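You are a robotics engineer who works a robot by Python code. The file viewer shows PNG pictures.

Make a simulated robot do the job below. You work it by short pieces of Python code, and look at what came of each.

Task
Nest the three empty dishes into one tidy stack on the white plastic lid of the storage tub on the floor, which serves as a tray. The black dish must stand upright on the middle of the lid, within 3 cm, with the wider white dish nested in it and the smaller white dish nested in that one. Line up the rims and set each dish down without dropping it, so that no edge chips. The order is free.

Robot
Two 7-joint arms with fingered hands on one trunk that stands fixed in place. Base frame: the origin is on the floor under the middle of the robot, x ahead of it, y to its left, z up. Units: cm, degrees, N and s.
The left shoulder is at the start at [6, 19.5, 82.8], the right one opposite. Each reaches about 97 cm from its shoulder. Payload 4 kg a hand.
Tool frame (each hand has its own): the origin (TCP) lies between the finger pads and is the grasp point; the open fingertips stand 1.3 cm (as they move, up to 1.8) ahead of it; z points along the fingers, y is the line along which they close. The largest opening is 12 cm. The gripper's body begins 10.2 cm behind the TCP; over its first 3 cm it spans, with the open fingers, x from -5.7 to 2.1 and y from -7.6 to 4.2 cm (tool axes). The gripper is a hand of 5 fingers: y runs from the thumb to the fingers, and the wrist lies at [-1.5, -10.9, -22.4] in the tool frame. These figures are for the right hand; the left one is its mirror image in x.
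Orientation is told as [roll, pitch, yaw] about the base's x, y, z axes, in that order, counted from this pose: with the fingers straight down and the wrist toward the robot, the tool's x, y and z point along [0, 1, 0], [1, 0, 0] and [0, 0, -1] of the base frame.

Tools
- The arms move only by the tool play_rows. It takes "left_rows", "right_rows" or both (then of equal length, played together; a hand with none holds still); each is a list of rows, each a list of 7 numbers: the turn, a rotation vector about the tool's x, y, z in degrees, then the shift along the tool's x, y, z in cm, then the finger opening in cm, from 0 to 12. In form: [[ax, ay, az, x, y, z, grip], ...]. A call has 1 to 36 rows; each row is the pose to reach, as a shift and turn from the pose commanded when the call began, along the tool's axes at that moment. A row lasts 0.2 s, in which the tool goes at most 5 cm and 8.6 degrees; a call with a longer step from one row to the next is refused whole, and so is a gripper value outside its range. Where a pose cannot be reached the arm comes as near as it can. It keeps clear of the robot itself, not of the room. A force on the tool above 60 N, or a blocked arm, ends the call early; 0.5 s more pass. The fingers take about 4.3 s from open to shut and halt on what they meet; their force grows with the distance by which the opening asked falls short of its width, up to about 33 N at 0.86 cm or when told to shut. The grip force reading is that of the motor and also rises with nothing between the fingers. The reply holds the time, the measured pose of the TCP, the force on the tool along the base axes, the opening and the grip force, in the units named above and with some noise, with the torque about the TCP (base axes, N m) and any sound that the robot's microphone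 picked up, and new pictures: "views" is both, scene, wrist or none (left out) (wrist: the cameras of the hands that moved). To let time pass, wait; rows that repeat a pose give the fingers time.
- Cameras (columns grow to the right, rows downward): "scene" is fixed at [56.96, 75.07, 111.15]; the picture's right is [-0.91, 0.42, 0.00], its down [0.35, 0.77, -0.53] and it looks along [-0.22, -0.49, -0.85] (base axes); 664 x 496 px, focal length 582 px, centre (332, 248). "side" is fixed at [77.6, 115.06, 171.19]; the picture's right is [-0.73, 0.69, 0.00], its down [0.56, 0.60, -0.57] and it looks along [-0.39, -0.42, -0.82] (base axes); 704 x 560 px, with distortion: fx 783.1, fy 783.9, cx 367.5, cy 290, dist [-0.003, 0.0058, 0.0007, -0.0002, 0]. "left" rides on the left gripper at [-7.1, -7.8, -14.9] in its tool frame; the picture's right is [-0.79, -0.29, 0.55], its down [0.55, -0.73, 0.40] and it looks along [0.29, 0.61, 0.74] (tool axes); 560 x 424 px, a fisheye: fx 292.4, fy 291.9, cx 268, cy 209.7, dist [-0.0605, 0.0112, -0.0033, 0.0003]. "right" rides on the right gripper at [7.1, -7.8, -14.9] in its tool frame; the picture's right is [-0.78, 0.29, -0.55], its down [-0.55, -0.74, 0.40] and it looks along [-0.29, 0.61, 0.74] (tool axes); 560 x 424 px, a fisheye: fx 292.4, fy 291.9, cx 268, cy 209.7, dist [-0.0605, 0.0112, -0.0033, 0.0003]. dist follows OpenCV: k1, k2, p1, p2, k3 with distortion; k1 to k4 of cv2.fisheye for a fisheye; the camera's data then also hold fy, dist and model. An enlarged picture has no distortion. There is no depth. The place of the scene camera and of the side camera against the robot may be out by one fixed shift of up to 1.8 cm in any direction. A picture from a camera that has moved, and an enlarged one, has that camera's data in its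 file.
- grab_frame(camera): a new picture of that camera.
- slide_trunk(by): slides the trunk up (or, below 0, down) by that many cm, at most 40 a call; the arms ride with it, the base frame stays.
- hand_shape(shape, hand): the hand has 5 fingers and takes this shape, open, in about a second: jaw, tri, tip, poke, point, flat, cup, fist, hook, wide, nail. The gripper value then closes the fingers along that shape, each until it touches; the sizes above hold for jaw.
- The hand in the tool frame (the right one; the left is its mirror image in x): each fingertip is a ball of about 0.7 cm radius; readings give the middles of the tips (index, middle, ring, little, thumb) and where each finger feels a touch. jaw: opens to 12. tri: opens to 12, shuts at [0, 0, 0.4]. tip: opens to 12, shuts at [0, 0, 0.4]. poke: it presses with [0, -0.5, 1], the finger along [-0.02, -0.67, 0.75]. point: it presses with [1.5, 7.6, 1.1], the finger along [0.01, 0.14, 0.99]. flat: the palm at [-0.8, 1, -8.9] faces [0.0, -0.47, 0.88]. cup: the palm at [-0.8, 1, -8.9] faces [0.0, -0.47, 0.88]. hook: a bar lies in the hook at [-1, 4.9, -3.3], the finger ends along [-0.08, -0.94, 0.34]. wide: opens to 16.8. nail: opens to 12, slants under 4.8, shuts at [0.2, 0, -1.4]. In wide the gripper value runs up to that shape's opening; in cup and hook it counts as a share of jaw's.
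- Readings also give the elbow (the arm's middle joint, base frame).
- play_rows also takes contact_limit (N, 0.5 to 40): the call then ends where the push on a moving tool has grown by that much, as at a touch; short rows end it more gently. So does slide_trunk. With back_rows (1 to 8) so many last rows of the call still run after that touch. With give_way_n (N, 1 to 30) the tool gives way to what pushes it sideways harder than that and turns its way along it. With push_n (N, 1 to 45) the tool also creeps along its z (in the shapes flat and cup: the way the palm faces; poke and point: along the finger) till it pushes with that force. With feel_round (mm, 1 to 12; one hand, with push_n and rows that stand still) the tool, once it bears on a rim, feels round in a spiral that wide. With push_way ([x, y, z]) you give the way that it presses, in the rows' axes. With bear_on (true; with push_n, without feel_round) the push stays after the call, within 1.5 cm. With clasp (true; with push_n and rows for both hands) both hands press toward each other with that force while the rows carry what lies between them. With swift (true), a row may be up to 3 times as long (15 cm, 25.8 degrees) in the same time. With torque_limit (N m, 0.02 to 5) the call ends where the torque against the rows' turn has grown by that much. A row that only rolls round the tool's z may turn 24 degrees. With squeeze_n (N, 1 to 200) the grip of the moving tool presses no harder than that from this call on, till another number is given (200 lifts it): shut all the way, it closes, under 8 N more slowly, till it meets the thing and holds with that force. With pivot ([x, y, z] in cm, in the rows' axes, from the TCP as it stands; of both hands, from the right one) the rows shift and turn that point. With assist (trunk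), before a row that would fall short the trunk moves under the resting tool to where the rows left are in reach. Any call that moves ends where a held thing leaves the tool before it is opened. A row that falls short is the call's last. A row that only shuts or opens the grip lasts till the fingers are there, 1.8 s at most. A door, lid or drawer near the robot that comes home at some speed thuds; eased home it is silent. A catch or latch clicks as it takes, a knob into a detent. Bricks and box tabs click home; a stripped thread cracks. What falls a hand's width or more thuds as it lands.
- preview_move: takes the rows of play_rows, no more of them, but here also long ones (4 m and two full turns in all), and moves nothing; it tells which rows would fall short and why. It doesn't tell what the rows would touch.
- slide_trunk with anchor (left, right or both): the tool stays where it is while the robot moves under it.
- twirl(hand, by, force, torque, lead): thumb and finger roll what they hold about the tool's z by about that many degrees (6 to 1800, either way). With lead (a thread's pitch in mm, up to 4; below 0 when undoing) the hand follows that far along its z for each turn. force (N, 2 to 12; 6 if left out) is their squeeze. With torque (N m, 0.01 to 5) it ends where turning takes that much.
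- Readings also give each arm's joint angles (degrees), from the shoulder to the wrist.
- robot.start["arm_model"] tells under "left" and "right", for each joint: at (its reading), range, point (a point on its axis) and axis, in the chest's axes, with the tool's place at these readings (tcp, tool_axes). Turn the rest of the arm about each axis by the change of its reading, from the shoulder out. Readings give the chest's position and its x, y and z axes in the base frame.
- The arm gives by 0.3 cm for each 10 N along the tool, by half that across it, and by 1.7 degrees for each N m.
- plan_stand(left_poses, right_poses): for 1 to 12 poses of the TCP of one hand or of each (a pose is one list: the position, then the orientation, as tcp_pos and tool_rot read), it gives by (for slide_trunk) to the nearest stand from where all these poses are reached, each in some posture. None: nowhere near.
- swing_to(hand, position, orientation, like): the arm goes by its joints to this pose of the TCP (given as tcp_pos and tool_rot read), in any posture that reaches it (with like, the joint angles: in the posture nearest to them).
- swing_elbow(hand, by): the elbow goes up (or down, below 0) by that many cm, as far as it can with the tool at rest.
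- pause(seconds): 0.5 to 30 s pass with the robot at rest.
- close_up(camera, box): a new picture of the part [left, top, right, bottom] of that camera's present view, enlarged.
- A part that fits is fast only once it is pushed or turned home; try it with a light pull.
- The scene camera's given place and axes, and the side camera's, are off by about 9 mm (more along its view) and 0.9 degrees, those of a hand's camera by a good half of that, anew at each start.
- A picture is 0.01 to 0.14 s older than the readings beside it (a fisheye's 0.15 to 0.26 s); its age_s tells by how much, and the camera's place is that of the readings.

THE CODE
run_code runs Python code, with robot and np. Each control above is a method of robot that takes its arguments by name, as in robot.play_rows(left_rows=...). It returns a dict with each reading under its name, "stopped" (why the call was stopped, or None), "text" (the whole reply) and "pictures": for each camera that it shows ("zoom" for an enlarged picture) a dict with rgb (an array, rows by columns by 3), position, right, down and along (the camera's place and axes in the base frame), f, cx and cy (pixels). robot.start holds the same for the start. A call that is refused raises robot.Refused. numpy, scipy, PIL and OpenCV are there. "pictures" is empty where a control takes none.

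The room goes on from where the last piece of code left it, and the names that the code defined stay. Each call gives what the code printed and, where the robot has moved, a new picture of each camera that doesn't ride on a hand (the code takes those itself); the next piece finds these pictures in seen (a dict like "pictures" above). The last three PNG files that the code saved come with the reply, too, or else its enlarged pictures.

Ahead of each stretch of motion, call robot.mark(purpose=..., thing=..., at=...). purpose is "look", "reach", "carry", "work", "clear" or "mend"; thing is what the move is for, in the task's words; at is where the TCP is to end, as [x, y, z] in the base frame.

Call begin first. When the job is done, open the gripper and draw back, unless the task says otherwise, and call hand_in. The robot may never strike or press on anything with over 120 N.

Request:
begin()

```text
The code runs in /workdir/runs/start0.
time: 0.0
left_tcp_pos: [6.67, 50.27, 53.6]
left_tool_rot: [0.1, 0.0, -0.1]
left_ft_force: [-0.8, -0.2, 0.3]
left_ft_torque: [0.01, -0.02, 0.02]
left_grip_width: 11.99
left_finger_force: 0.0
left_shape: jaw
left_fingertips: [[-0.62, 6.71, 0.51], [1.09, 6.74, 0.52], [2.82, 6.74, -0.01], [4.24, 6.86, -1.79], [-0.03, -6.68, 0.19]]
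left_joint angles: [101.2, 17.5, -0.2, 122.6, 59.7, 48.1, -152.8]
left_elbow: [3.1, 43.99, 108.24]
right_tcp_pos: [67.45, 1.63, 46.76]
right_tool_rot: [0.1, -0.1, 0.1]
right_ft_force: [-0.1, 0.4, 0.6]
right_ft_torque: [-0.06, 0.01, 0.02]
right_grip_width: 12.0
right_finger_force: 0.0
right_shape: jaw
right_fingertips: [[0.57, 6.74, 0.53], [-1.06, 6.67, 0.54], [-2.77, 6.75, 0.07], [-4.27, 6.92, -1.76], [0.01, -6.69, 0.14]]
right_joint angles: [-51.3, 83.9, -43.3, 81.5, 33.9, 5.0, 9.9]
right_elbow: [30.1, 4.48, 92.78]
trunk travel left (down, up): [-25.0, 34.0]
chest position: [0.16, -1.34, 82.91]
chest axes: [[1.0, 0.0, -0.001], [0.0, 0.9999, 0.0151], [0.001, -0.0151, 0.9999]]
at 0 s; pictures: scene, side
```

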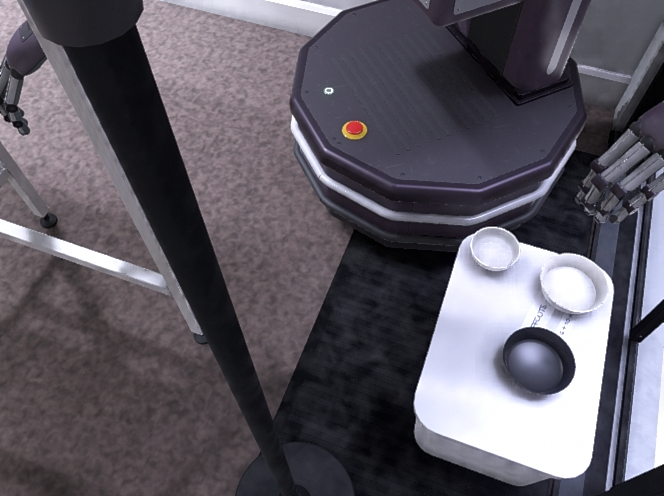

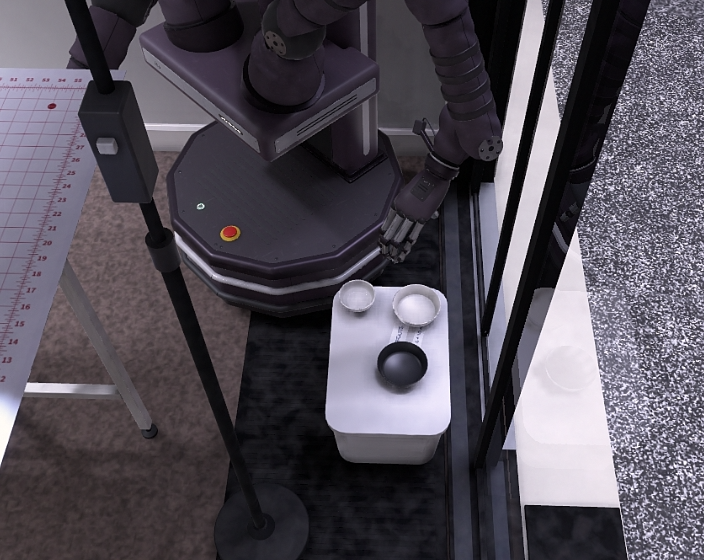

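```python
from PIL import Image
import json
print(robot.start.keys())
print(robot.start["arm_model"])
P={}
for c in ["scene","side","left","right"]:
    r=robot.grab_frame(camera=c)
    P[c]=r["pictures"][c]
    print(c,{k:v for k,v in P[c].items() if k!="rgb"})
Image.fromarray(P["left"]["rgb"]).save("left0.png")
z1=robot.close_up(camera="scene",box=[390,210,650,496])["pictures"]["zoom"]
z2=robot.close_up(camera="side",box=[305,265,475,475])["pictures"]["zoom"]
for z in (z1,z2): print({k:v for k,v in z.items() if k!="rgb"},z["rgb"].shape)
Image.fromarray(z1["rgb"]).save("z1.png");Image.fromarray(z2["rgb"]).save("z2.png")
```

```text
dict_keys(['stopped', 'text', 'time', 'left_tcp_pos', 'left_tool_rot', 'left_ft_force', 'left_ft_torque', 'left_grip_width', 'left_finger_force', 'left_shape', 'left_fingertips', 'left_joint angles', 'left_elbow', 'right_tcp_pos', 'right_tool_rot', 'right_ft_force', 'right_ft_torque', 'right_grip_width', 'right_finger_force', 'right_shape', 'right_fingertips', 'right_joint angles', 'right_elbow', 'trunk travel left (down, up)', 'chest position', 'chest axes', 'pictures', 'arm_model'])
{'left': {'at': [101.18, 17.47, -0.17, 122.64, 59.68, 48.09, -152.78], 'range': [[-129.0, 129.0], [-84.0, 118.0], [-147.0, 147.0], [2.0, 147.0], [-164.0, 164.0], [-115.0, 115.0], [-172.0, 172.0]], 'point': [[5.93, 14.77, -16.07], [5.92, 20.7, -0.55], [5.3, 27.21, 7.76], [3.14, 45.28, 24.82], [1.14, 52.34, 15.41], [-4.25, 54.06, -8.85], [-0.03, 53.9, -14.43]], 'axis': [[-0.0009, 0.357, 0.9341], [-0.9811, -0.1811, 0.0682], [0.059, -0.6156, -0.7858], [-0.9806, -0.1833, 0.07], [0.1258, -0.3134, 0.9413], [-0.365, -0.8969, -0.2498], [-0.6025, 0.023, 0.7978]], 'slides': [False, False, False, False, False, False, False], 'tcp': [6.63, 51.91, -31.15], 'tool_axes': [[-0.0001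, 0.9996, -0.0289], [1.0, 0.0002, 0.0008], [0.0008, -0.0289, -0.9996]]}, 'right': {'at': [-51.34, 83.87, -43.29, 81.51, 33.92, 4.96, 9.91], 'range': [[-129.0, 129.0], [-84.0, 118.0], [-147.0, 147.0], [2.0, 147.0], [-164.0, 164.0], [-115.0, 115.0], [-172.0, 172.0]], 'point': [[5.93, -12.76, -15.66], [5.92, -18.22, 0.04], [12.48, -10.84, 3.81], [29.99, 5.96, 9.58], [39.56, 8.57, 2.95], [56.58, 2.08, -14.05], [60.81, 1.93, -19.62]], 'axis': [[0.0009, 0.3287, -0.9444], [-0.7811, 0.59, 0.2046], [0.6208, 0.6981, 0.3568], [-0.5222, 0.7076, -0.4761], [0.67, -0.005, -0.7423], [-0.1389, 0.9815, -0.132], [0.6045, -0.0216, -0.7963]], 'slides': [False, False, False, False, False, False, False], 'tcp': [67.51, 2.97, -36.41], 'tool_axes': [[-0.0018, 0.9996, -0.0284], [1.0, 0.0019, 0.0033], [0.0034, -0.0284, -0.9996]]}}
scene {'position': array([ 56.96,  75.07, 111.15]), 'right': array([-0.9089,  0.417 ,  0.    ]), 'down': array([ 0.3525,  0.7682, -0.5345]), 'along': array([-0.2229, -0.4858, -0.8452]), 'f': 582.0, 'cx': 332.0, 'cy': 248.0, 'age_s': 0.021}
side {'position': array([ 77.6 , 115.06, 171.19]), 'right': array([-0.7286,  0.685 ,  0.    ]), 'down': array([ 0.5615,  0.5972, -0.5728]), 'along': array([-0.3923, -0.4173, -0.8197]), 'f': 783.1, 'cx': 367.5, 'cy': 290.0, 'fy': 783.9, 'dist': array([-0.003 ,  0.0058,  0.0007, -0.0002,  0.    ]), 'model': 'radial', 'age_s': 0.02}
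left {'position': array([-1.15, 43.28, 68.44]), 'right': array([-0.2928, -0.7845, -0.5466]), 'down': array([-0.7354,  0.5501, -0.3956]), 'along': array([ 0.6111,  0.286 , -0.738 ]), 'f': 292.4, 'cx': 268.0, 'cy': 209.7, 'fy': 291.9, 'dist': array([-0.0605,  0.0112, -0.0033,  0.0003]), 'model': 'fisheye', 'age_s': 0.201}
right {'position': array([59.77,  8.6 , 61.74]), 'right': array([ 0.2917, -0.785 ,  0.5466]), 'down': array([-0.7331, -0.5505, -0.3995]), 'along': array([ 0.6145, -0.2841, -0.736 ]), 'f': 292.4, 'cx': 268.0, 'cy': 209.7, 'fy': 291.9, 'dist': array([-0.0605,  0.0112, -0.0033,  0.0003]), 'model': 'fisheye', 'age_s': 0.233}
{'position': array([ 56.96,  75.07, 111.15]), 'right': array([-0.9089,  0.417 ,  0.    ]), 'down': array([ 0.3525,  0.7682, -0.5345]), 'along': array([-0.2229, -0.4858, -0.8452]), 'f': 1009.4, 'cx': 88.2, 'cy': 65.9, 'age_s': 0.021} (496, 664, 3)
{'position': array([ 77.6 , 115.06, 171.19]), 'right': array([-0.7286,  0.685 ,  0.    ]), 'down': array([ 0.5615,  0.5972, -0.5728]), 'along': array([-0.3923, -0.4173, -0.8197]), 'f': 2102.5, 'cx': 291.4, 'cy': 67.0, 'age_s': 0.02} (563, 704, 3)
at 0 s; pictures: left0.png, z1.png, z2.png
```

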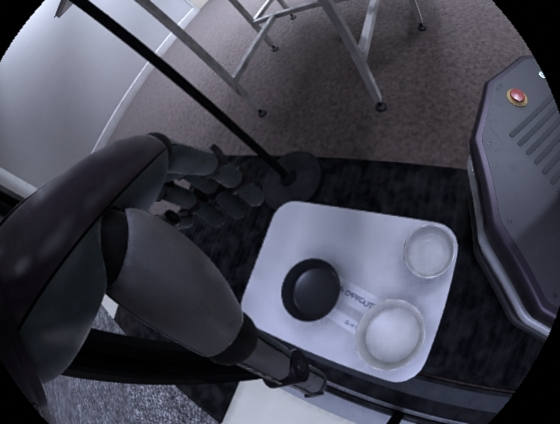

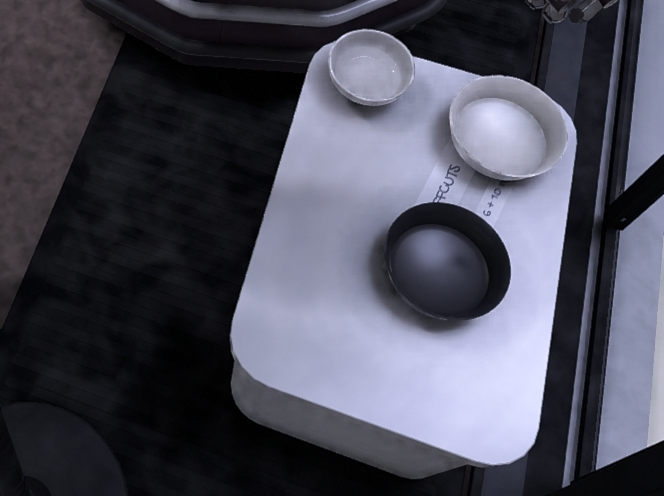

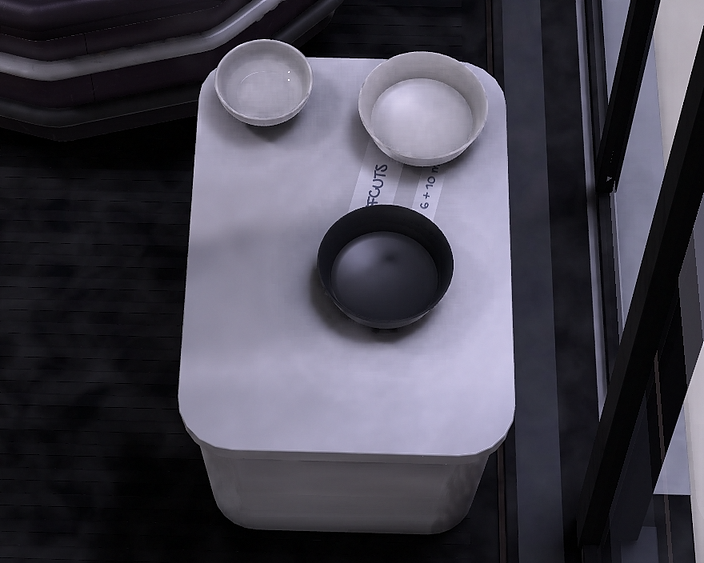

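```python
Z={}
def zoom(cam,box):
    return robot.close_up(camera=cam,box=box)["pictures"]["zoom"]
boxes={
 ("scene","S"):[440,208,552,292],("scene","W"):[520,243,632,327],("scene","B"):[482,318,594,402],
 ("side","S"):[299,251,417,345],("side","W"):[357,259,475,353],("side","B"):[343,319,461,413],
 ("left","S"):[382,215,476,286],("left","W"):[334,292,446,377],("left","B"):[260,252,360,328]}
for k,b in boxes.items():
    Z[k]=zoom(k[0],b)
    print(k,Z[k]["rgb"].shape,{a:v for a,v in Z[k].items() if a!="rgb"})
def cat(ims):
    h=max(i.shape[0] for i in ims)
    return np.hstack([np.pad(i,((0,h-i.shape[0]),(0,0),(0,0))) for i in ims])
for d in "SWB":
    Image.fromarray(cat([Z[(c,d)]["rgb"] for c in ["scene","side","left"]])).save(f"d{d}.png")
```

```text
('scene', 'S') (496, 664, 3) {'position': array([ 56.96,  75.07, 111.15]), 'right': array([-0.9089,  0.417 ,  0.    ]), 'down': array([ 0.3525,  0.7682, -0.5345]), 'along': array([-0.2229, -0.4858, -0.8452]), 'f': 3436.7, 'cx': -636.4, 'cy': 236.2, 'age_s': 0.021}
('scene', 'W') (496, 664, 3) {'position': array([ 56.96,  75.07, 111.15]), 'right': array([-0.9089,  0.417 ,  0.    ]), 'down': array([ 0.3525,  0.7682, -0.5345]), 'along': array([-0.2229, -0.4858, -0.8452]), 'f': 3436.7, 'cx': -1108.8, 'cy': 29.5, 'age_s': 0.021}
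('scene', 'B') (496, 664, 3) {'position': array([ 56.96,  75.07, 111.15]), 'right': array([-0.9089,  0.417 ,  0.    ]), 'down': array([ 0.3525,  0.7682, -0.5345]), 'along': array([-0.2229, -0.4858, -0.8452]), 'f': 3436.7, 'cx': -884.4, 'cy': -413.3, 'age_s': 0.021}
('side', 'S') (563, 704, 3) {'position': array([ 77.6 , 115.06, 171.19]), 'right': array([-0.7286,  0.685 ,  0.    ]), 'down': array([ 0.5615,  0.5972, -0.5728]), 'along': array([-0.3923, -0.4173, -0.8197]), 'f': 4672.8, 'cx': 408.5, 'cy': 234.0, 'age_s': 0.02}
('side', 'W') (563, 704, 3) {'position': array([ 77.6 , 115.06, 171.19]), 'right': array([-0.7286,  0.685 ,  0.    ]), 'down': array([ 0.5615,  0.5972, -0.5728]), 'along': array([-0.3923, -0.4173, -0.8197]), 'f': 4669.4, 'cx': 62.7, 'cy': 186.4, 'age_s': 0.02}
('side', 'B') (563, 704, 3) {'position': array([ 77.6 , 115.06, 171.19]), 'right': array([-0.7286,  0.685 ,  0.    ]), 'down': array([ 0.5615,  0.5972, -0.5728]), 'along': array([-0.3923, -0.4173, -0.8197]), 'f': 4672.8, 'cx': 146.1, 'cy': -171.5, 'age_s': 0.02}
('left', 'S') (560, 560, 3) {'position': array([-1.15, 43.28, 68.44]), 'right': array([-0.2928, -0.7845, -0.5466]), 'down': array([-0.7354,  0.5501, -0.3956]), 'along': array([ 0.6111,  0.286 , -0.738 ]), 'f': 1074.7, 'cx': -446.5, 'cy': 84.5, 'age_s': 0.201}
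('left', 'W') (560, 560, 3) {'position': array([-1.15, 43.28, 68.44]), 'right': array([-0.2928, -0.7845, -0.5466]), 'down': array([-0.7354,  0.5501, -0.3956]), 'along': array([ 0.6111,  0.286 , -0.738 ]), 'f': 891.9, 'cx': -212.5, 'cy': -216.2, 'age_s': 0.201}
('left', 'B') (560, 560, 3) {'position': array([-1.15, 43.28, 68.44]), 'right': array([-0.2928, -0.7845, -0.5466]), 'down': array([-0.7354,  0.5501, -0.3956]), 'along': array([ 0.6111,  0.286 , -0.738 ]), 'f': 1468.3, 'cx': 42.6, 'cy': -160.4, 'age_s': 0.201}
at 0 s; pictures: dS.png, dW.png, dB.png
```

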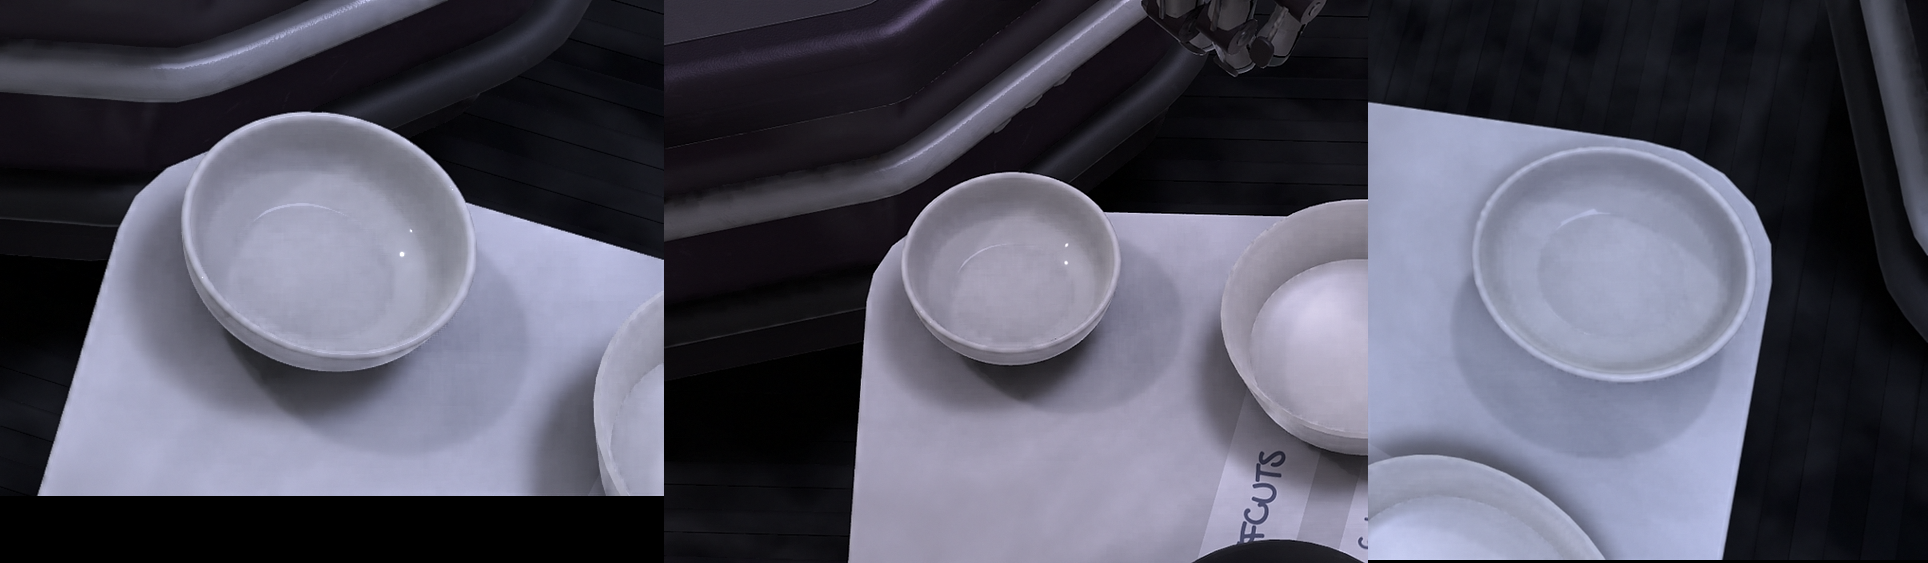

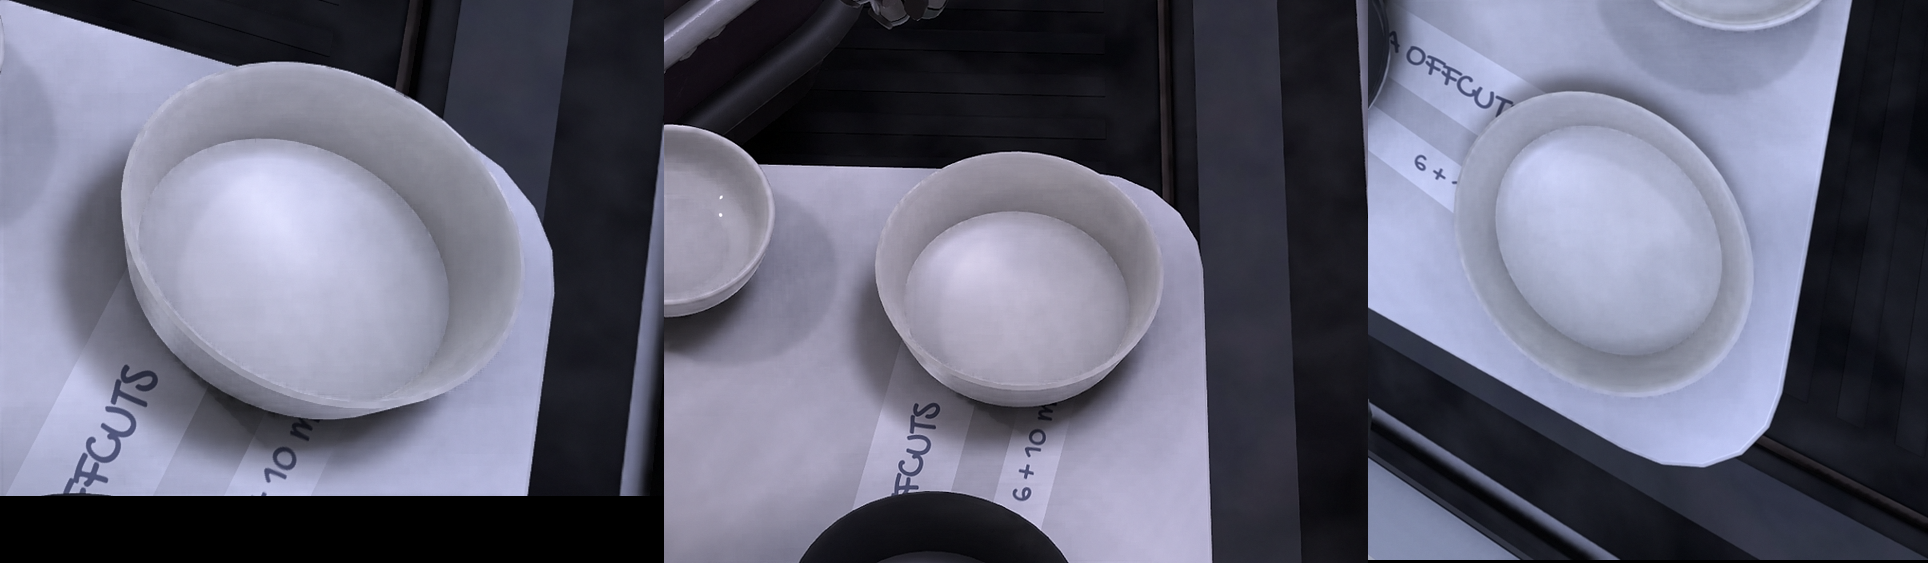

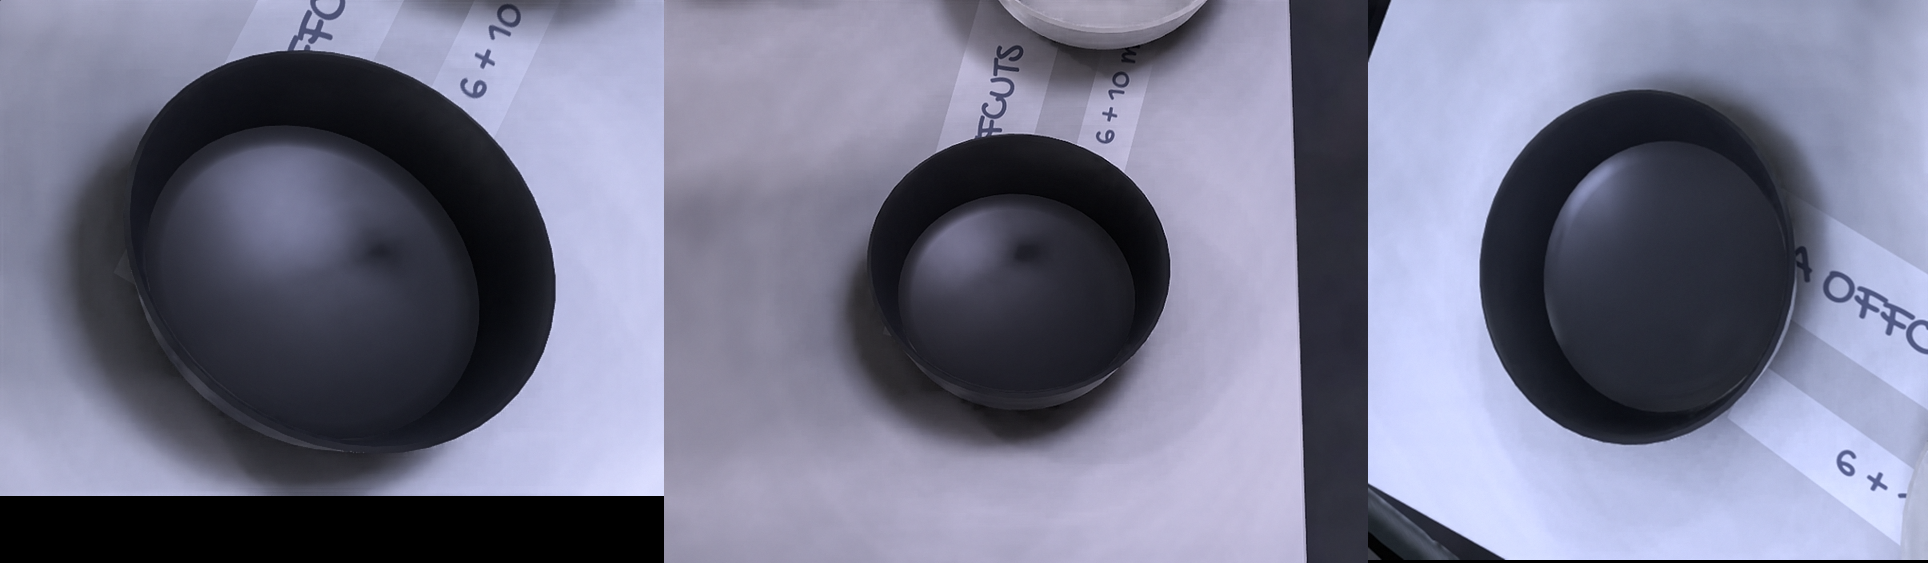

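```python
import cv2
from scipy.optimize import least_squares
from scipy.spatial.transform import Rotation as Rot
from scipy.ndimage import map_coordinates, gaussian_filter
def camRt(c,corr=None):
    R=np.array([c["right"],c["down"],c["along"]],float); p=np.array(c["position"],float)
    if corr is not None:
        p=p+R.T@corr[:3]
        R=Rot.from_rotvec(np.radians(corr[3:6])).as_matrix()@R
    return R,p
def proj(c,X,corr=None):
    R,p=camRt(c,corr); q=(np.atleast_2d(X)-p)@R.T
    x=q[:,0]/q[:,2]; y=q[:,1]/q[:,2]
    m=c.get("model")
    if m=="fisheye":
        r=np.hypot(q[:,0],q[:,1]); th=np.arctan2(r,q[:,2]); k=c["dist"]
        td=th*(1+k[0]*th**2+k[1]*th**4+k[2]*th**6+k[3]*th**8)
        x=q[:,0]/r*td;y=q[:,1]/r*td
    elif m=="radial":
        k1,k2,p1,p2,k3=c["dist"]; r2=x*x+y*y; s=1+k1*r2+k2*r2**2+k3*r2**3
        x,y=x*s+2*p1*x*y+p2*(r2+2*x*x),y*s+p1*(r2+2*y*y)+2*p2*x*y
    return np.c_[c["cx"]+c["f"]*x,c["cy"]+c.get("fy",c["f"])*y]
def ray(c,uv,corr=None):
    R,p=camRt(c,corr); uv=np.atleast_2d(np.array(uv,float))
    x=(uv[:,0]-c["cx"])/c["f"];y=(uv[:,1]-c["cy"])/c.get("fy",c["f"])
    if c.get("model")=="fisheye":
        td=np.hypot(x,y);th=td.copy();k=c["dist"]
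        for _ in range(20): th=td/(1+k[0]*th**2+k[1]*th**4+k[2]*th**6+k[3]*th**8)
        d=np.c_[x/td*np.sin(th),y/td*np.sin(th),np.cos(th)]
    else: d=np.c_[x,y,np.ones(len(x))]
    d=d@R; return p,d/np.linalg.norm(d,axis=1)[:,None]
def onz(c,uv,z,corr=None):
    p,d=ray(c,uv,corr); return p+d*((z-p[2])/d[:,2])[:,None]
pts0={
("scene","S"):[(305,112),(182,215),(476,250),(340,357),(207,152),(467,205)],
("side","S"):[(348,172),(237,262),(457,262),(346,352),(439,212)],
("left","S"):[(230,146),(105,255),(387,272),(257,382)],
("scene","W"):[(280,62),(121,200),(523,270),(365,408),(410,100),(232,66),(470,148)],
("side","W"):[(352,152),(211,268),(499,272),(356,391),(435,174),(278,170)],
("left","W"):[(208,91),(87,215),(385,275),(268,396)],
("scene","B"):[(300,50),(130,210),(555,290),(380,452),(495,135),(228,62)],
("side","B"):[(352,134),(204,262),(506,266),(355,395)],
("left","B"):[(272,89),(112,270),(427,262),(265,444)]}
def circ(cx,cy,z,r,n=90):
    a=np.linspace(0,2*np.pi,n,endpoint=False); return np.c_[cx+r*np.cos(a),cy+r*np.sin(a),np.full(n,z)]
for d in "SWB":
    def res(v):
        return np.concatenate([np.linalg.norm(onz(Z[(c,d)],pts0[(c,d)],v[2])[:,:2]-v[:2],axis=1)-v[3] for c in ["scene","side","left"]])
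    s=least_squares(res,[15,45,30,5]); print(d,s.x.round(2),np.abs(s.fun).max())
L={"scene":zoom("scene",[390,210,650,496]),"side":zoom("side",[305,265,475,455]),"left":zoom("left",[230,190,470,395])}
for c in L: Image.fromarray(L[c]["rgb"]).save(f"L{c}.png")
```

```text
S [ 9.97 38.93 26.38  4.36] 2.0107510812974625
W [ 1.94 50.11 26.52  5.52] 1.9676331612240623
B [14.77 58.54 25.93  5.61] 1.8159206128877141
at 0 s; pictures: Lscene.png, Lside.png, Lleft.png
```

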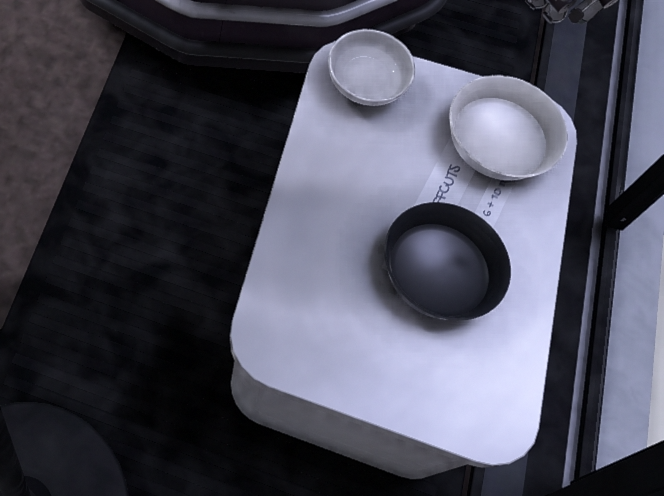

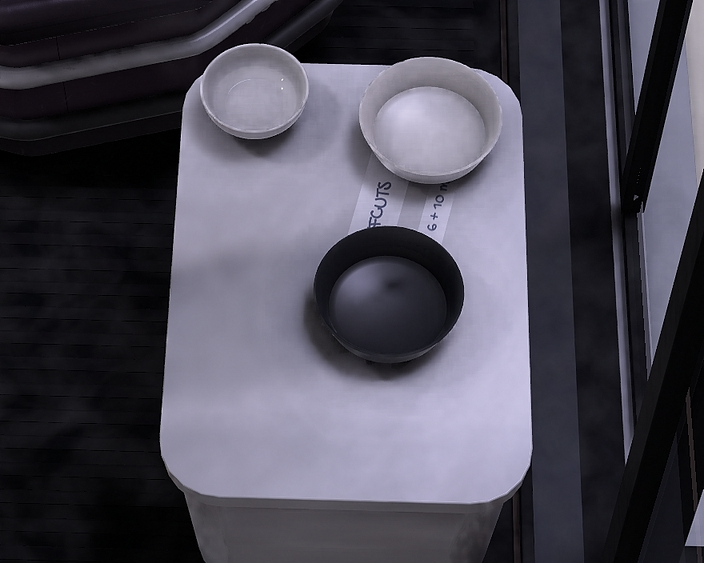

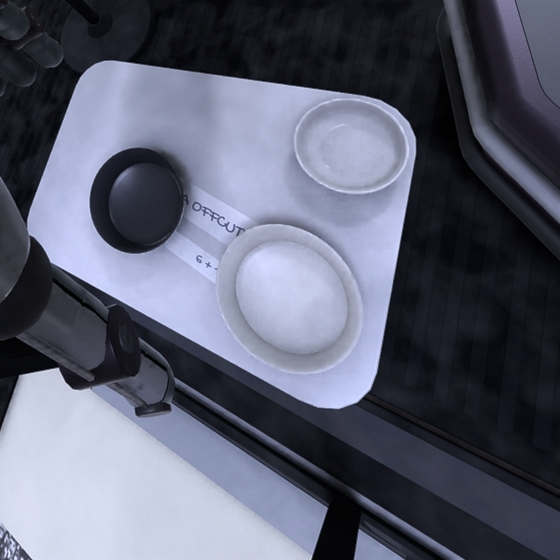

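```python
H={}
H["scene_l"]=zoom("scene",[552,150,664,234])
H["side_l"]=zoom("side",[345,180,463,274])
H["scene_r"]=zoom("scene",[0,62,112,146])
H["scene_b"]=zoom("scene",[290,70,402,154])
H["side_b"]=zoom("side",[160,170,278,264])
H["left_b"]=zoom("left",[485,55,560,120])
Image.fromarray(cat([H[k]["rgb"] for k in ["scene_l","side_l","scene_r"]])).save("h1.png")
Image.fromarray(cat([H[k]["rgb"] for k in ["scene_b","side_b","left_b"]])).save("h2.png")
def mark(img,uv,col=(255,0,0),s=1,r=2):
    for u,v in np.atleast_2d(uv): cv2.circle(img,(int(round(u*s)),int(round(v*s))),r,col,-1)
    return img
R0=np.array([[0,1,0],[1,0,0],[0,0,-1]],float).T
def toolR(rpy): return Rot.from_euler("xyz",rpy,degrees=True).as_matrix()@R0
def tipsW(r,h="left"): return np.array(r[h+"_tcp_pos"])+np.array(r[h+"_fingertips"])@toolR(r[h+"_tool_rot"]).T
st=robot.start
for k,h in [("scene_l","left"),("side_l","left"),("scene_r","right")]: print(k,proj(H[k],tipsW(st,h)).round(0).tolist())
g=lambda im:(255*(im/255.)**0.6).astype(np.uint8)
a=mark(cv2.resize(g(P["left"]["rgb"]),None,fx=1.7,fy=1.7),proj(P["left"],tipsW(st)),s=1.7)
b=mark(cv2.resize(g(P["right"]["rgb"]),None,fx=1.7,fy=1.7),proj(P["right"],tipsW(st,"right")),s=1.7)
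Image.fromarray(cat([a,b])).save("h3.png")
```

```text
scene_l [[105.0, 392.0], [155.0, 455.0], [218.0, 504.0], [293.0, 511.0], [639.0, 192.0]]
side_l [[196.0, 423.0], [232.0, 455.0], [271.0, 476.0], [301.0, 470.0], [503.0, 208.0]]
scene_r [[129.0, 494.0], [122.0, 449.0], [100.0, 392.0], [51.0, 303.0], [650.0, 307.0]]
at 0 s; pictures: h2.png, h3.png
```

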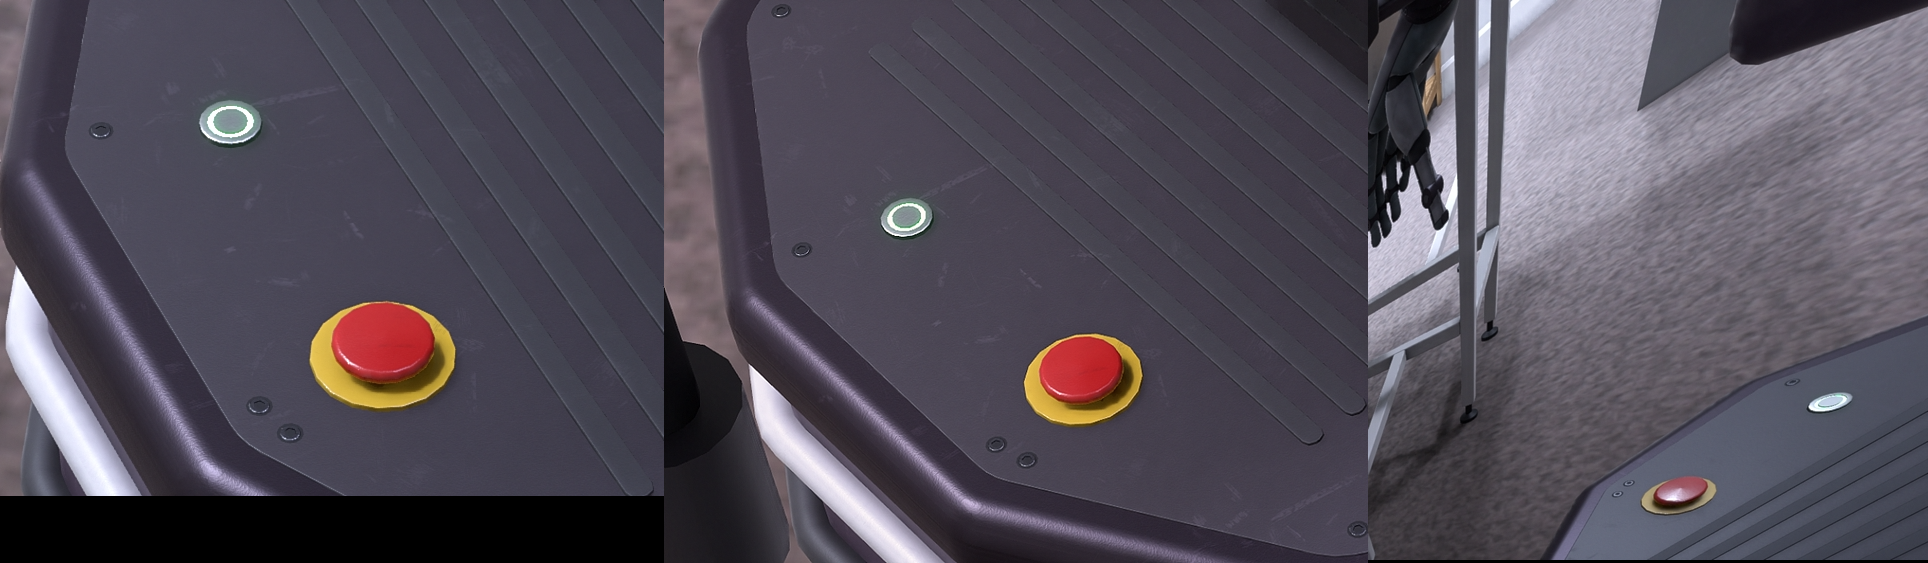

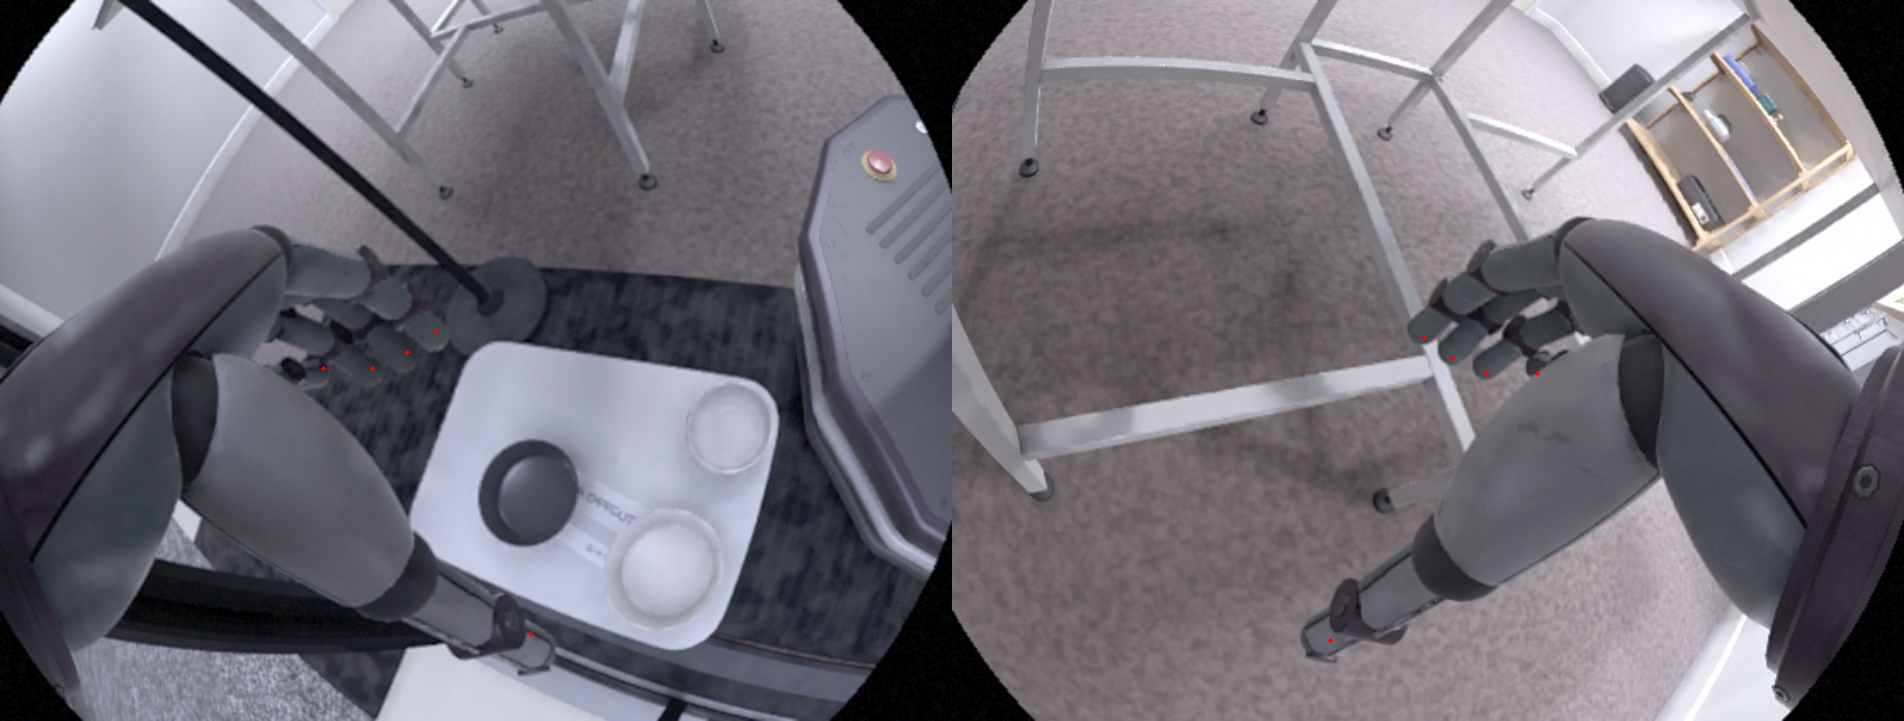

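```python
ims=[]
for k,h in [("scene_l","left"),("side_l","left"),("scene_r","right")]:
    ims.append(mark(g(H[k]["rgb"]).copy(),proj(H[k],tipsW(st,h))))
Image.fromarray(cat(ims)).save("h1.png")
H["scene_f"]=zoom("scene",[0,180,112,264])
H["scene_f2"]=zoom("scene",[150,295,262,379])
H["side_f2"]=zoom("side",[90,385,208,479])
H["left_f2"]=zoom("left",[345,70,420,140])
H["right_f2"]=zoom("right",[20,250,95,320])
Image.fromarray(cat([g(H[k]["rgb"]) for k in ["scene_f2","side_f2","left_f2"]])).save("h2.png")
```

```text
at 0 s; pictures: h2.png
```

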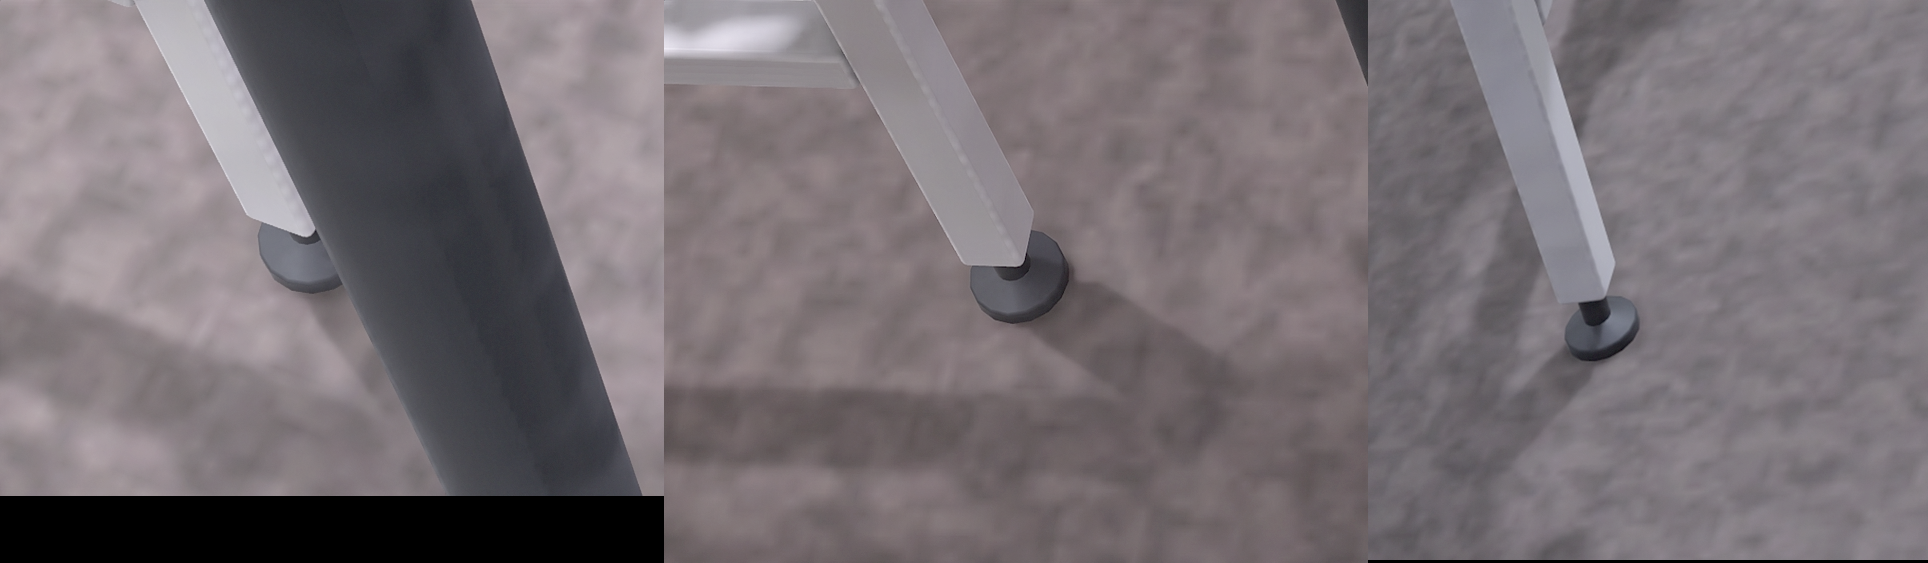

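View /workdir/runs/start0/h1.png

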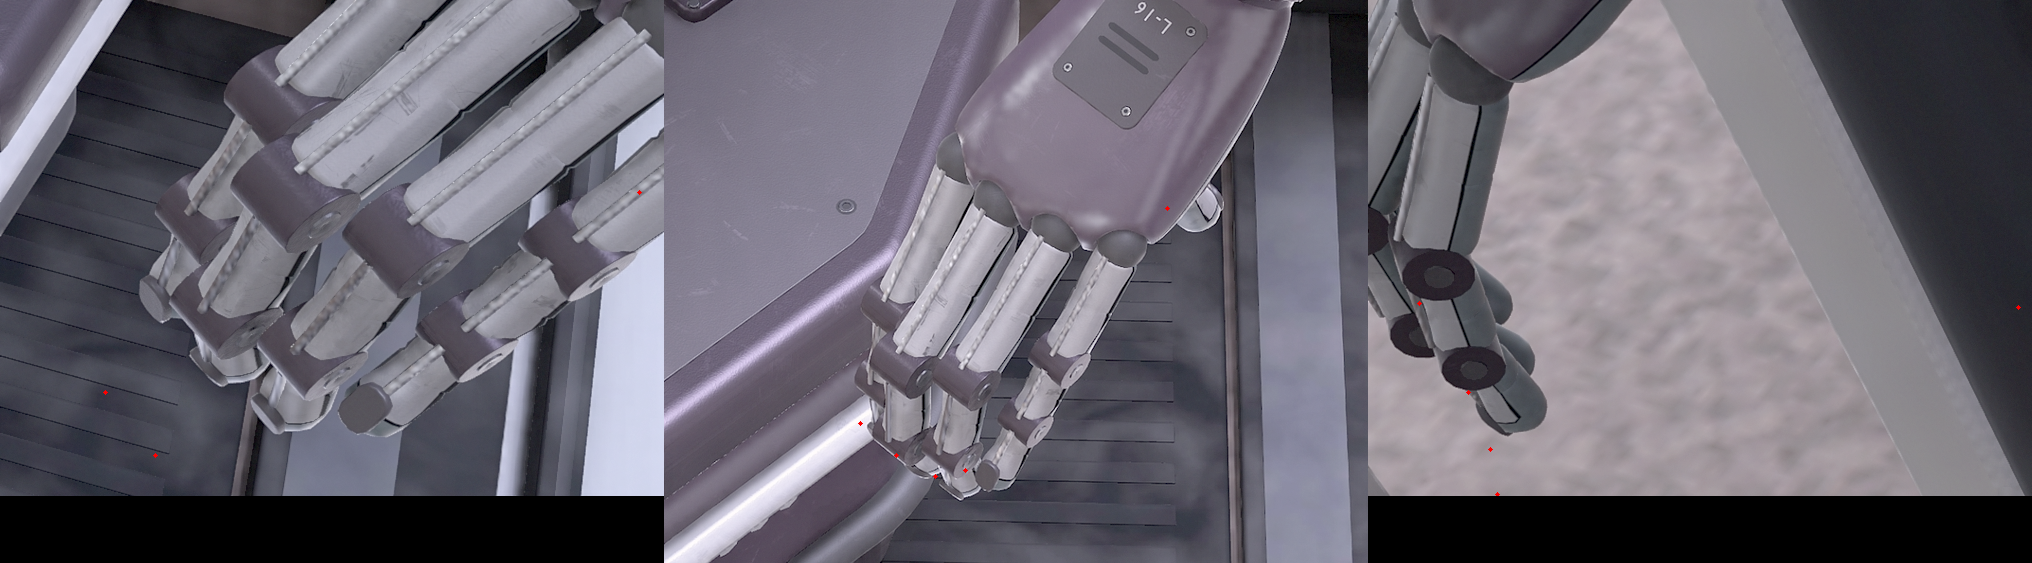

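```python
def refine(img,uv,nrm,w=4,sign=0,sig=1.0):
    G=gaussian_filter(img.astype(float).mean(2),sig); t=np.arange(-w,w+.01,.25); out=[];stre=[]
    for p,n in zip(uv,nrm):
        q=p+t[:,None]*n; v=map_coordinates(G,[q[:,1],q[:,0]],order=1,mode="nearest"); dv=np.gradient(v,t)
        dv=gaussian_filter(dv,2)
        s=np.abs(dv) if sign==0 else sign*dv
        i=s.argmax(); out.append(q[i]); stre.append(s[i] if 0<i<len(t)-1 else 0)
    return np.array(out),np.array(stre)
def normals(uv):
    t=np.roll(uv,-1,0)-np.roll(uv,1,0); n=np.c_[t[:,1],-t[:,0]]; n/=np.linalg.norm(n,axis=1)[:,None]
    if ((uv-uv.mean(0))*n).sum()<0:n=-n
    return n
def fitc(c,pts,z,corr=None):
    X=onz(c,pts,z,corr)[:,:2]; m=X.mean(0)
    s=least_squares(lambda v:np.linalg.norm(X-v[:2],axis=1)-v[2],[*m,4],loss="soft_l1",f_scale=0.03); return s.x,s.fun
def edgec(c,pts,z,w=3,th=1.5):
    v,_=fitc(c,pts,z); uv=proj(c,circ(v[0],v[1],z,v[2],60))
    e,s=refine(c["rgb"],uv,normals(uv),w); e=e[s>th]
    v,f=fitc(c,e,z); e=e[np.abs(f)<0.05]; return e,v
E={}
for k,p in pts0.items():
    E[k],v=edgec(Z[k],p,26.5); print(k,len(E[k]),v.round(2))
fl0={("scene","W"):[(255,138),(449,290),(141,230),(410,385),(180,163)],("side","W"):[(352,211),(241,298),(465,298)],("left","W"):[(220,126),(128,215),(353,265),(268,355)],
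("scene","B"):[(282,125),(479,305),(146,260),(420,418)],("side","B"):[(350,194),(235,295),(471,295)],("left","B"):[(298,141),(176,280),(295,412),(422,265)]}
F={}
for k,p in fl0.items():
    F[k],v=edgec(Z[k],p,23.5,th=1.0); print("floor",k,len(F[k]),v.round(2))
for d in "SWB":
    ims=[]
    for c in ["scene","side","left"]:
        im=mark(Z[(c,d)]["rgb"].copy(),E[(c,d)],r=1)
        if (c,d) in F: mark(im,F[(c,d)],(0,255,0),r=1)
        ims.append(im)
    if d!="B": Image.fromarray(cat(ims)).save(f"e{d}.png")
H["left_t"]=zoom("left",[170,150,280,245]); H["left_th"]=zoom("left",[265,335,345,410])
Image.fromarray(cat([mark(g(H[k]["rgb"]).copy(),proj(H[k],tipsW(st))) for k in ["left_t","left_th"]]+[g(H["right_f2"]["rgb"])])).save("eT.png")
```

```text
('scene', 'S') 46 [ 9.   38.    4.24]
('side', 'S') 54 [10.89 40.68  4.11]
('left', 'S') 56 [10.02 38.79  4.06]
('scene', 'W') 47 [ 0.88 49.22  5.55]
('side', 'W') 46 [ 2.98 51.6   5.37]
('left', 'W') 39 [ 2.27 49.54  5.27]
('scene', 'B') 24 [14.07 58.08  5.48]
('side', 'B') 48 [15.84 60.16  5.36]
('left', 'B') 57 [14.98 58.    5.29]
floor ('scene', 'W') 39 [ 0.45 49.04  4.4 ]
floor ('side', 'W') 38 [ 2.62 51.33  4.25]
floor ('left', 'W') 60 [ 2.34 49.66  4.24]
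floor ('scene', 'B') 44 [13.87 57.92  4.39]
floor ('side', 'B') 44 [15.58 59.93  4.26]
floor ('left', 'B') 48 [15.22 58.2   4.27]
at 0 s; pictures: eS.png, eW.png, eT.png
```

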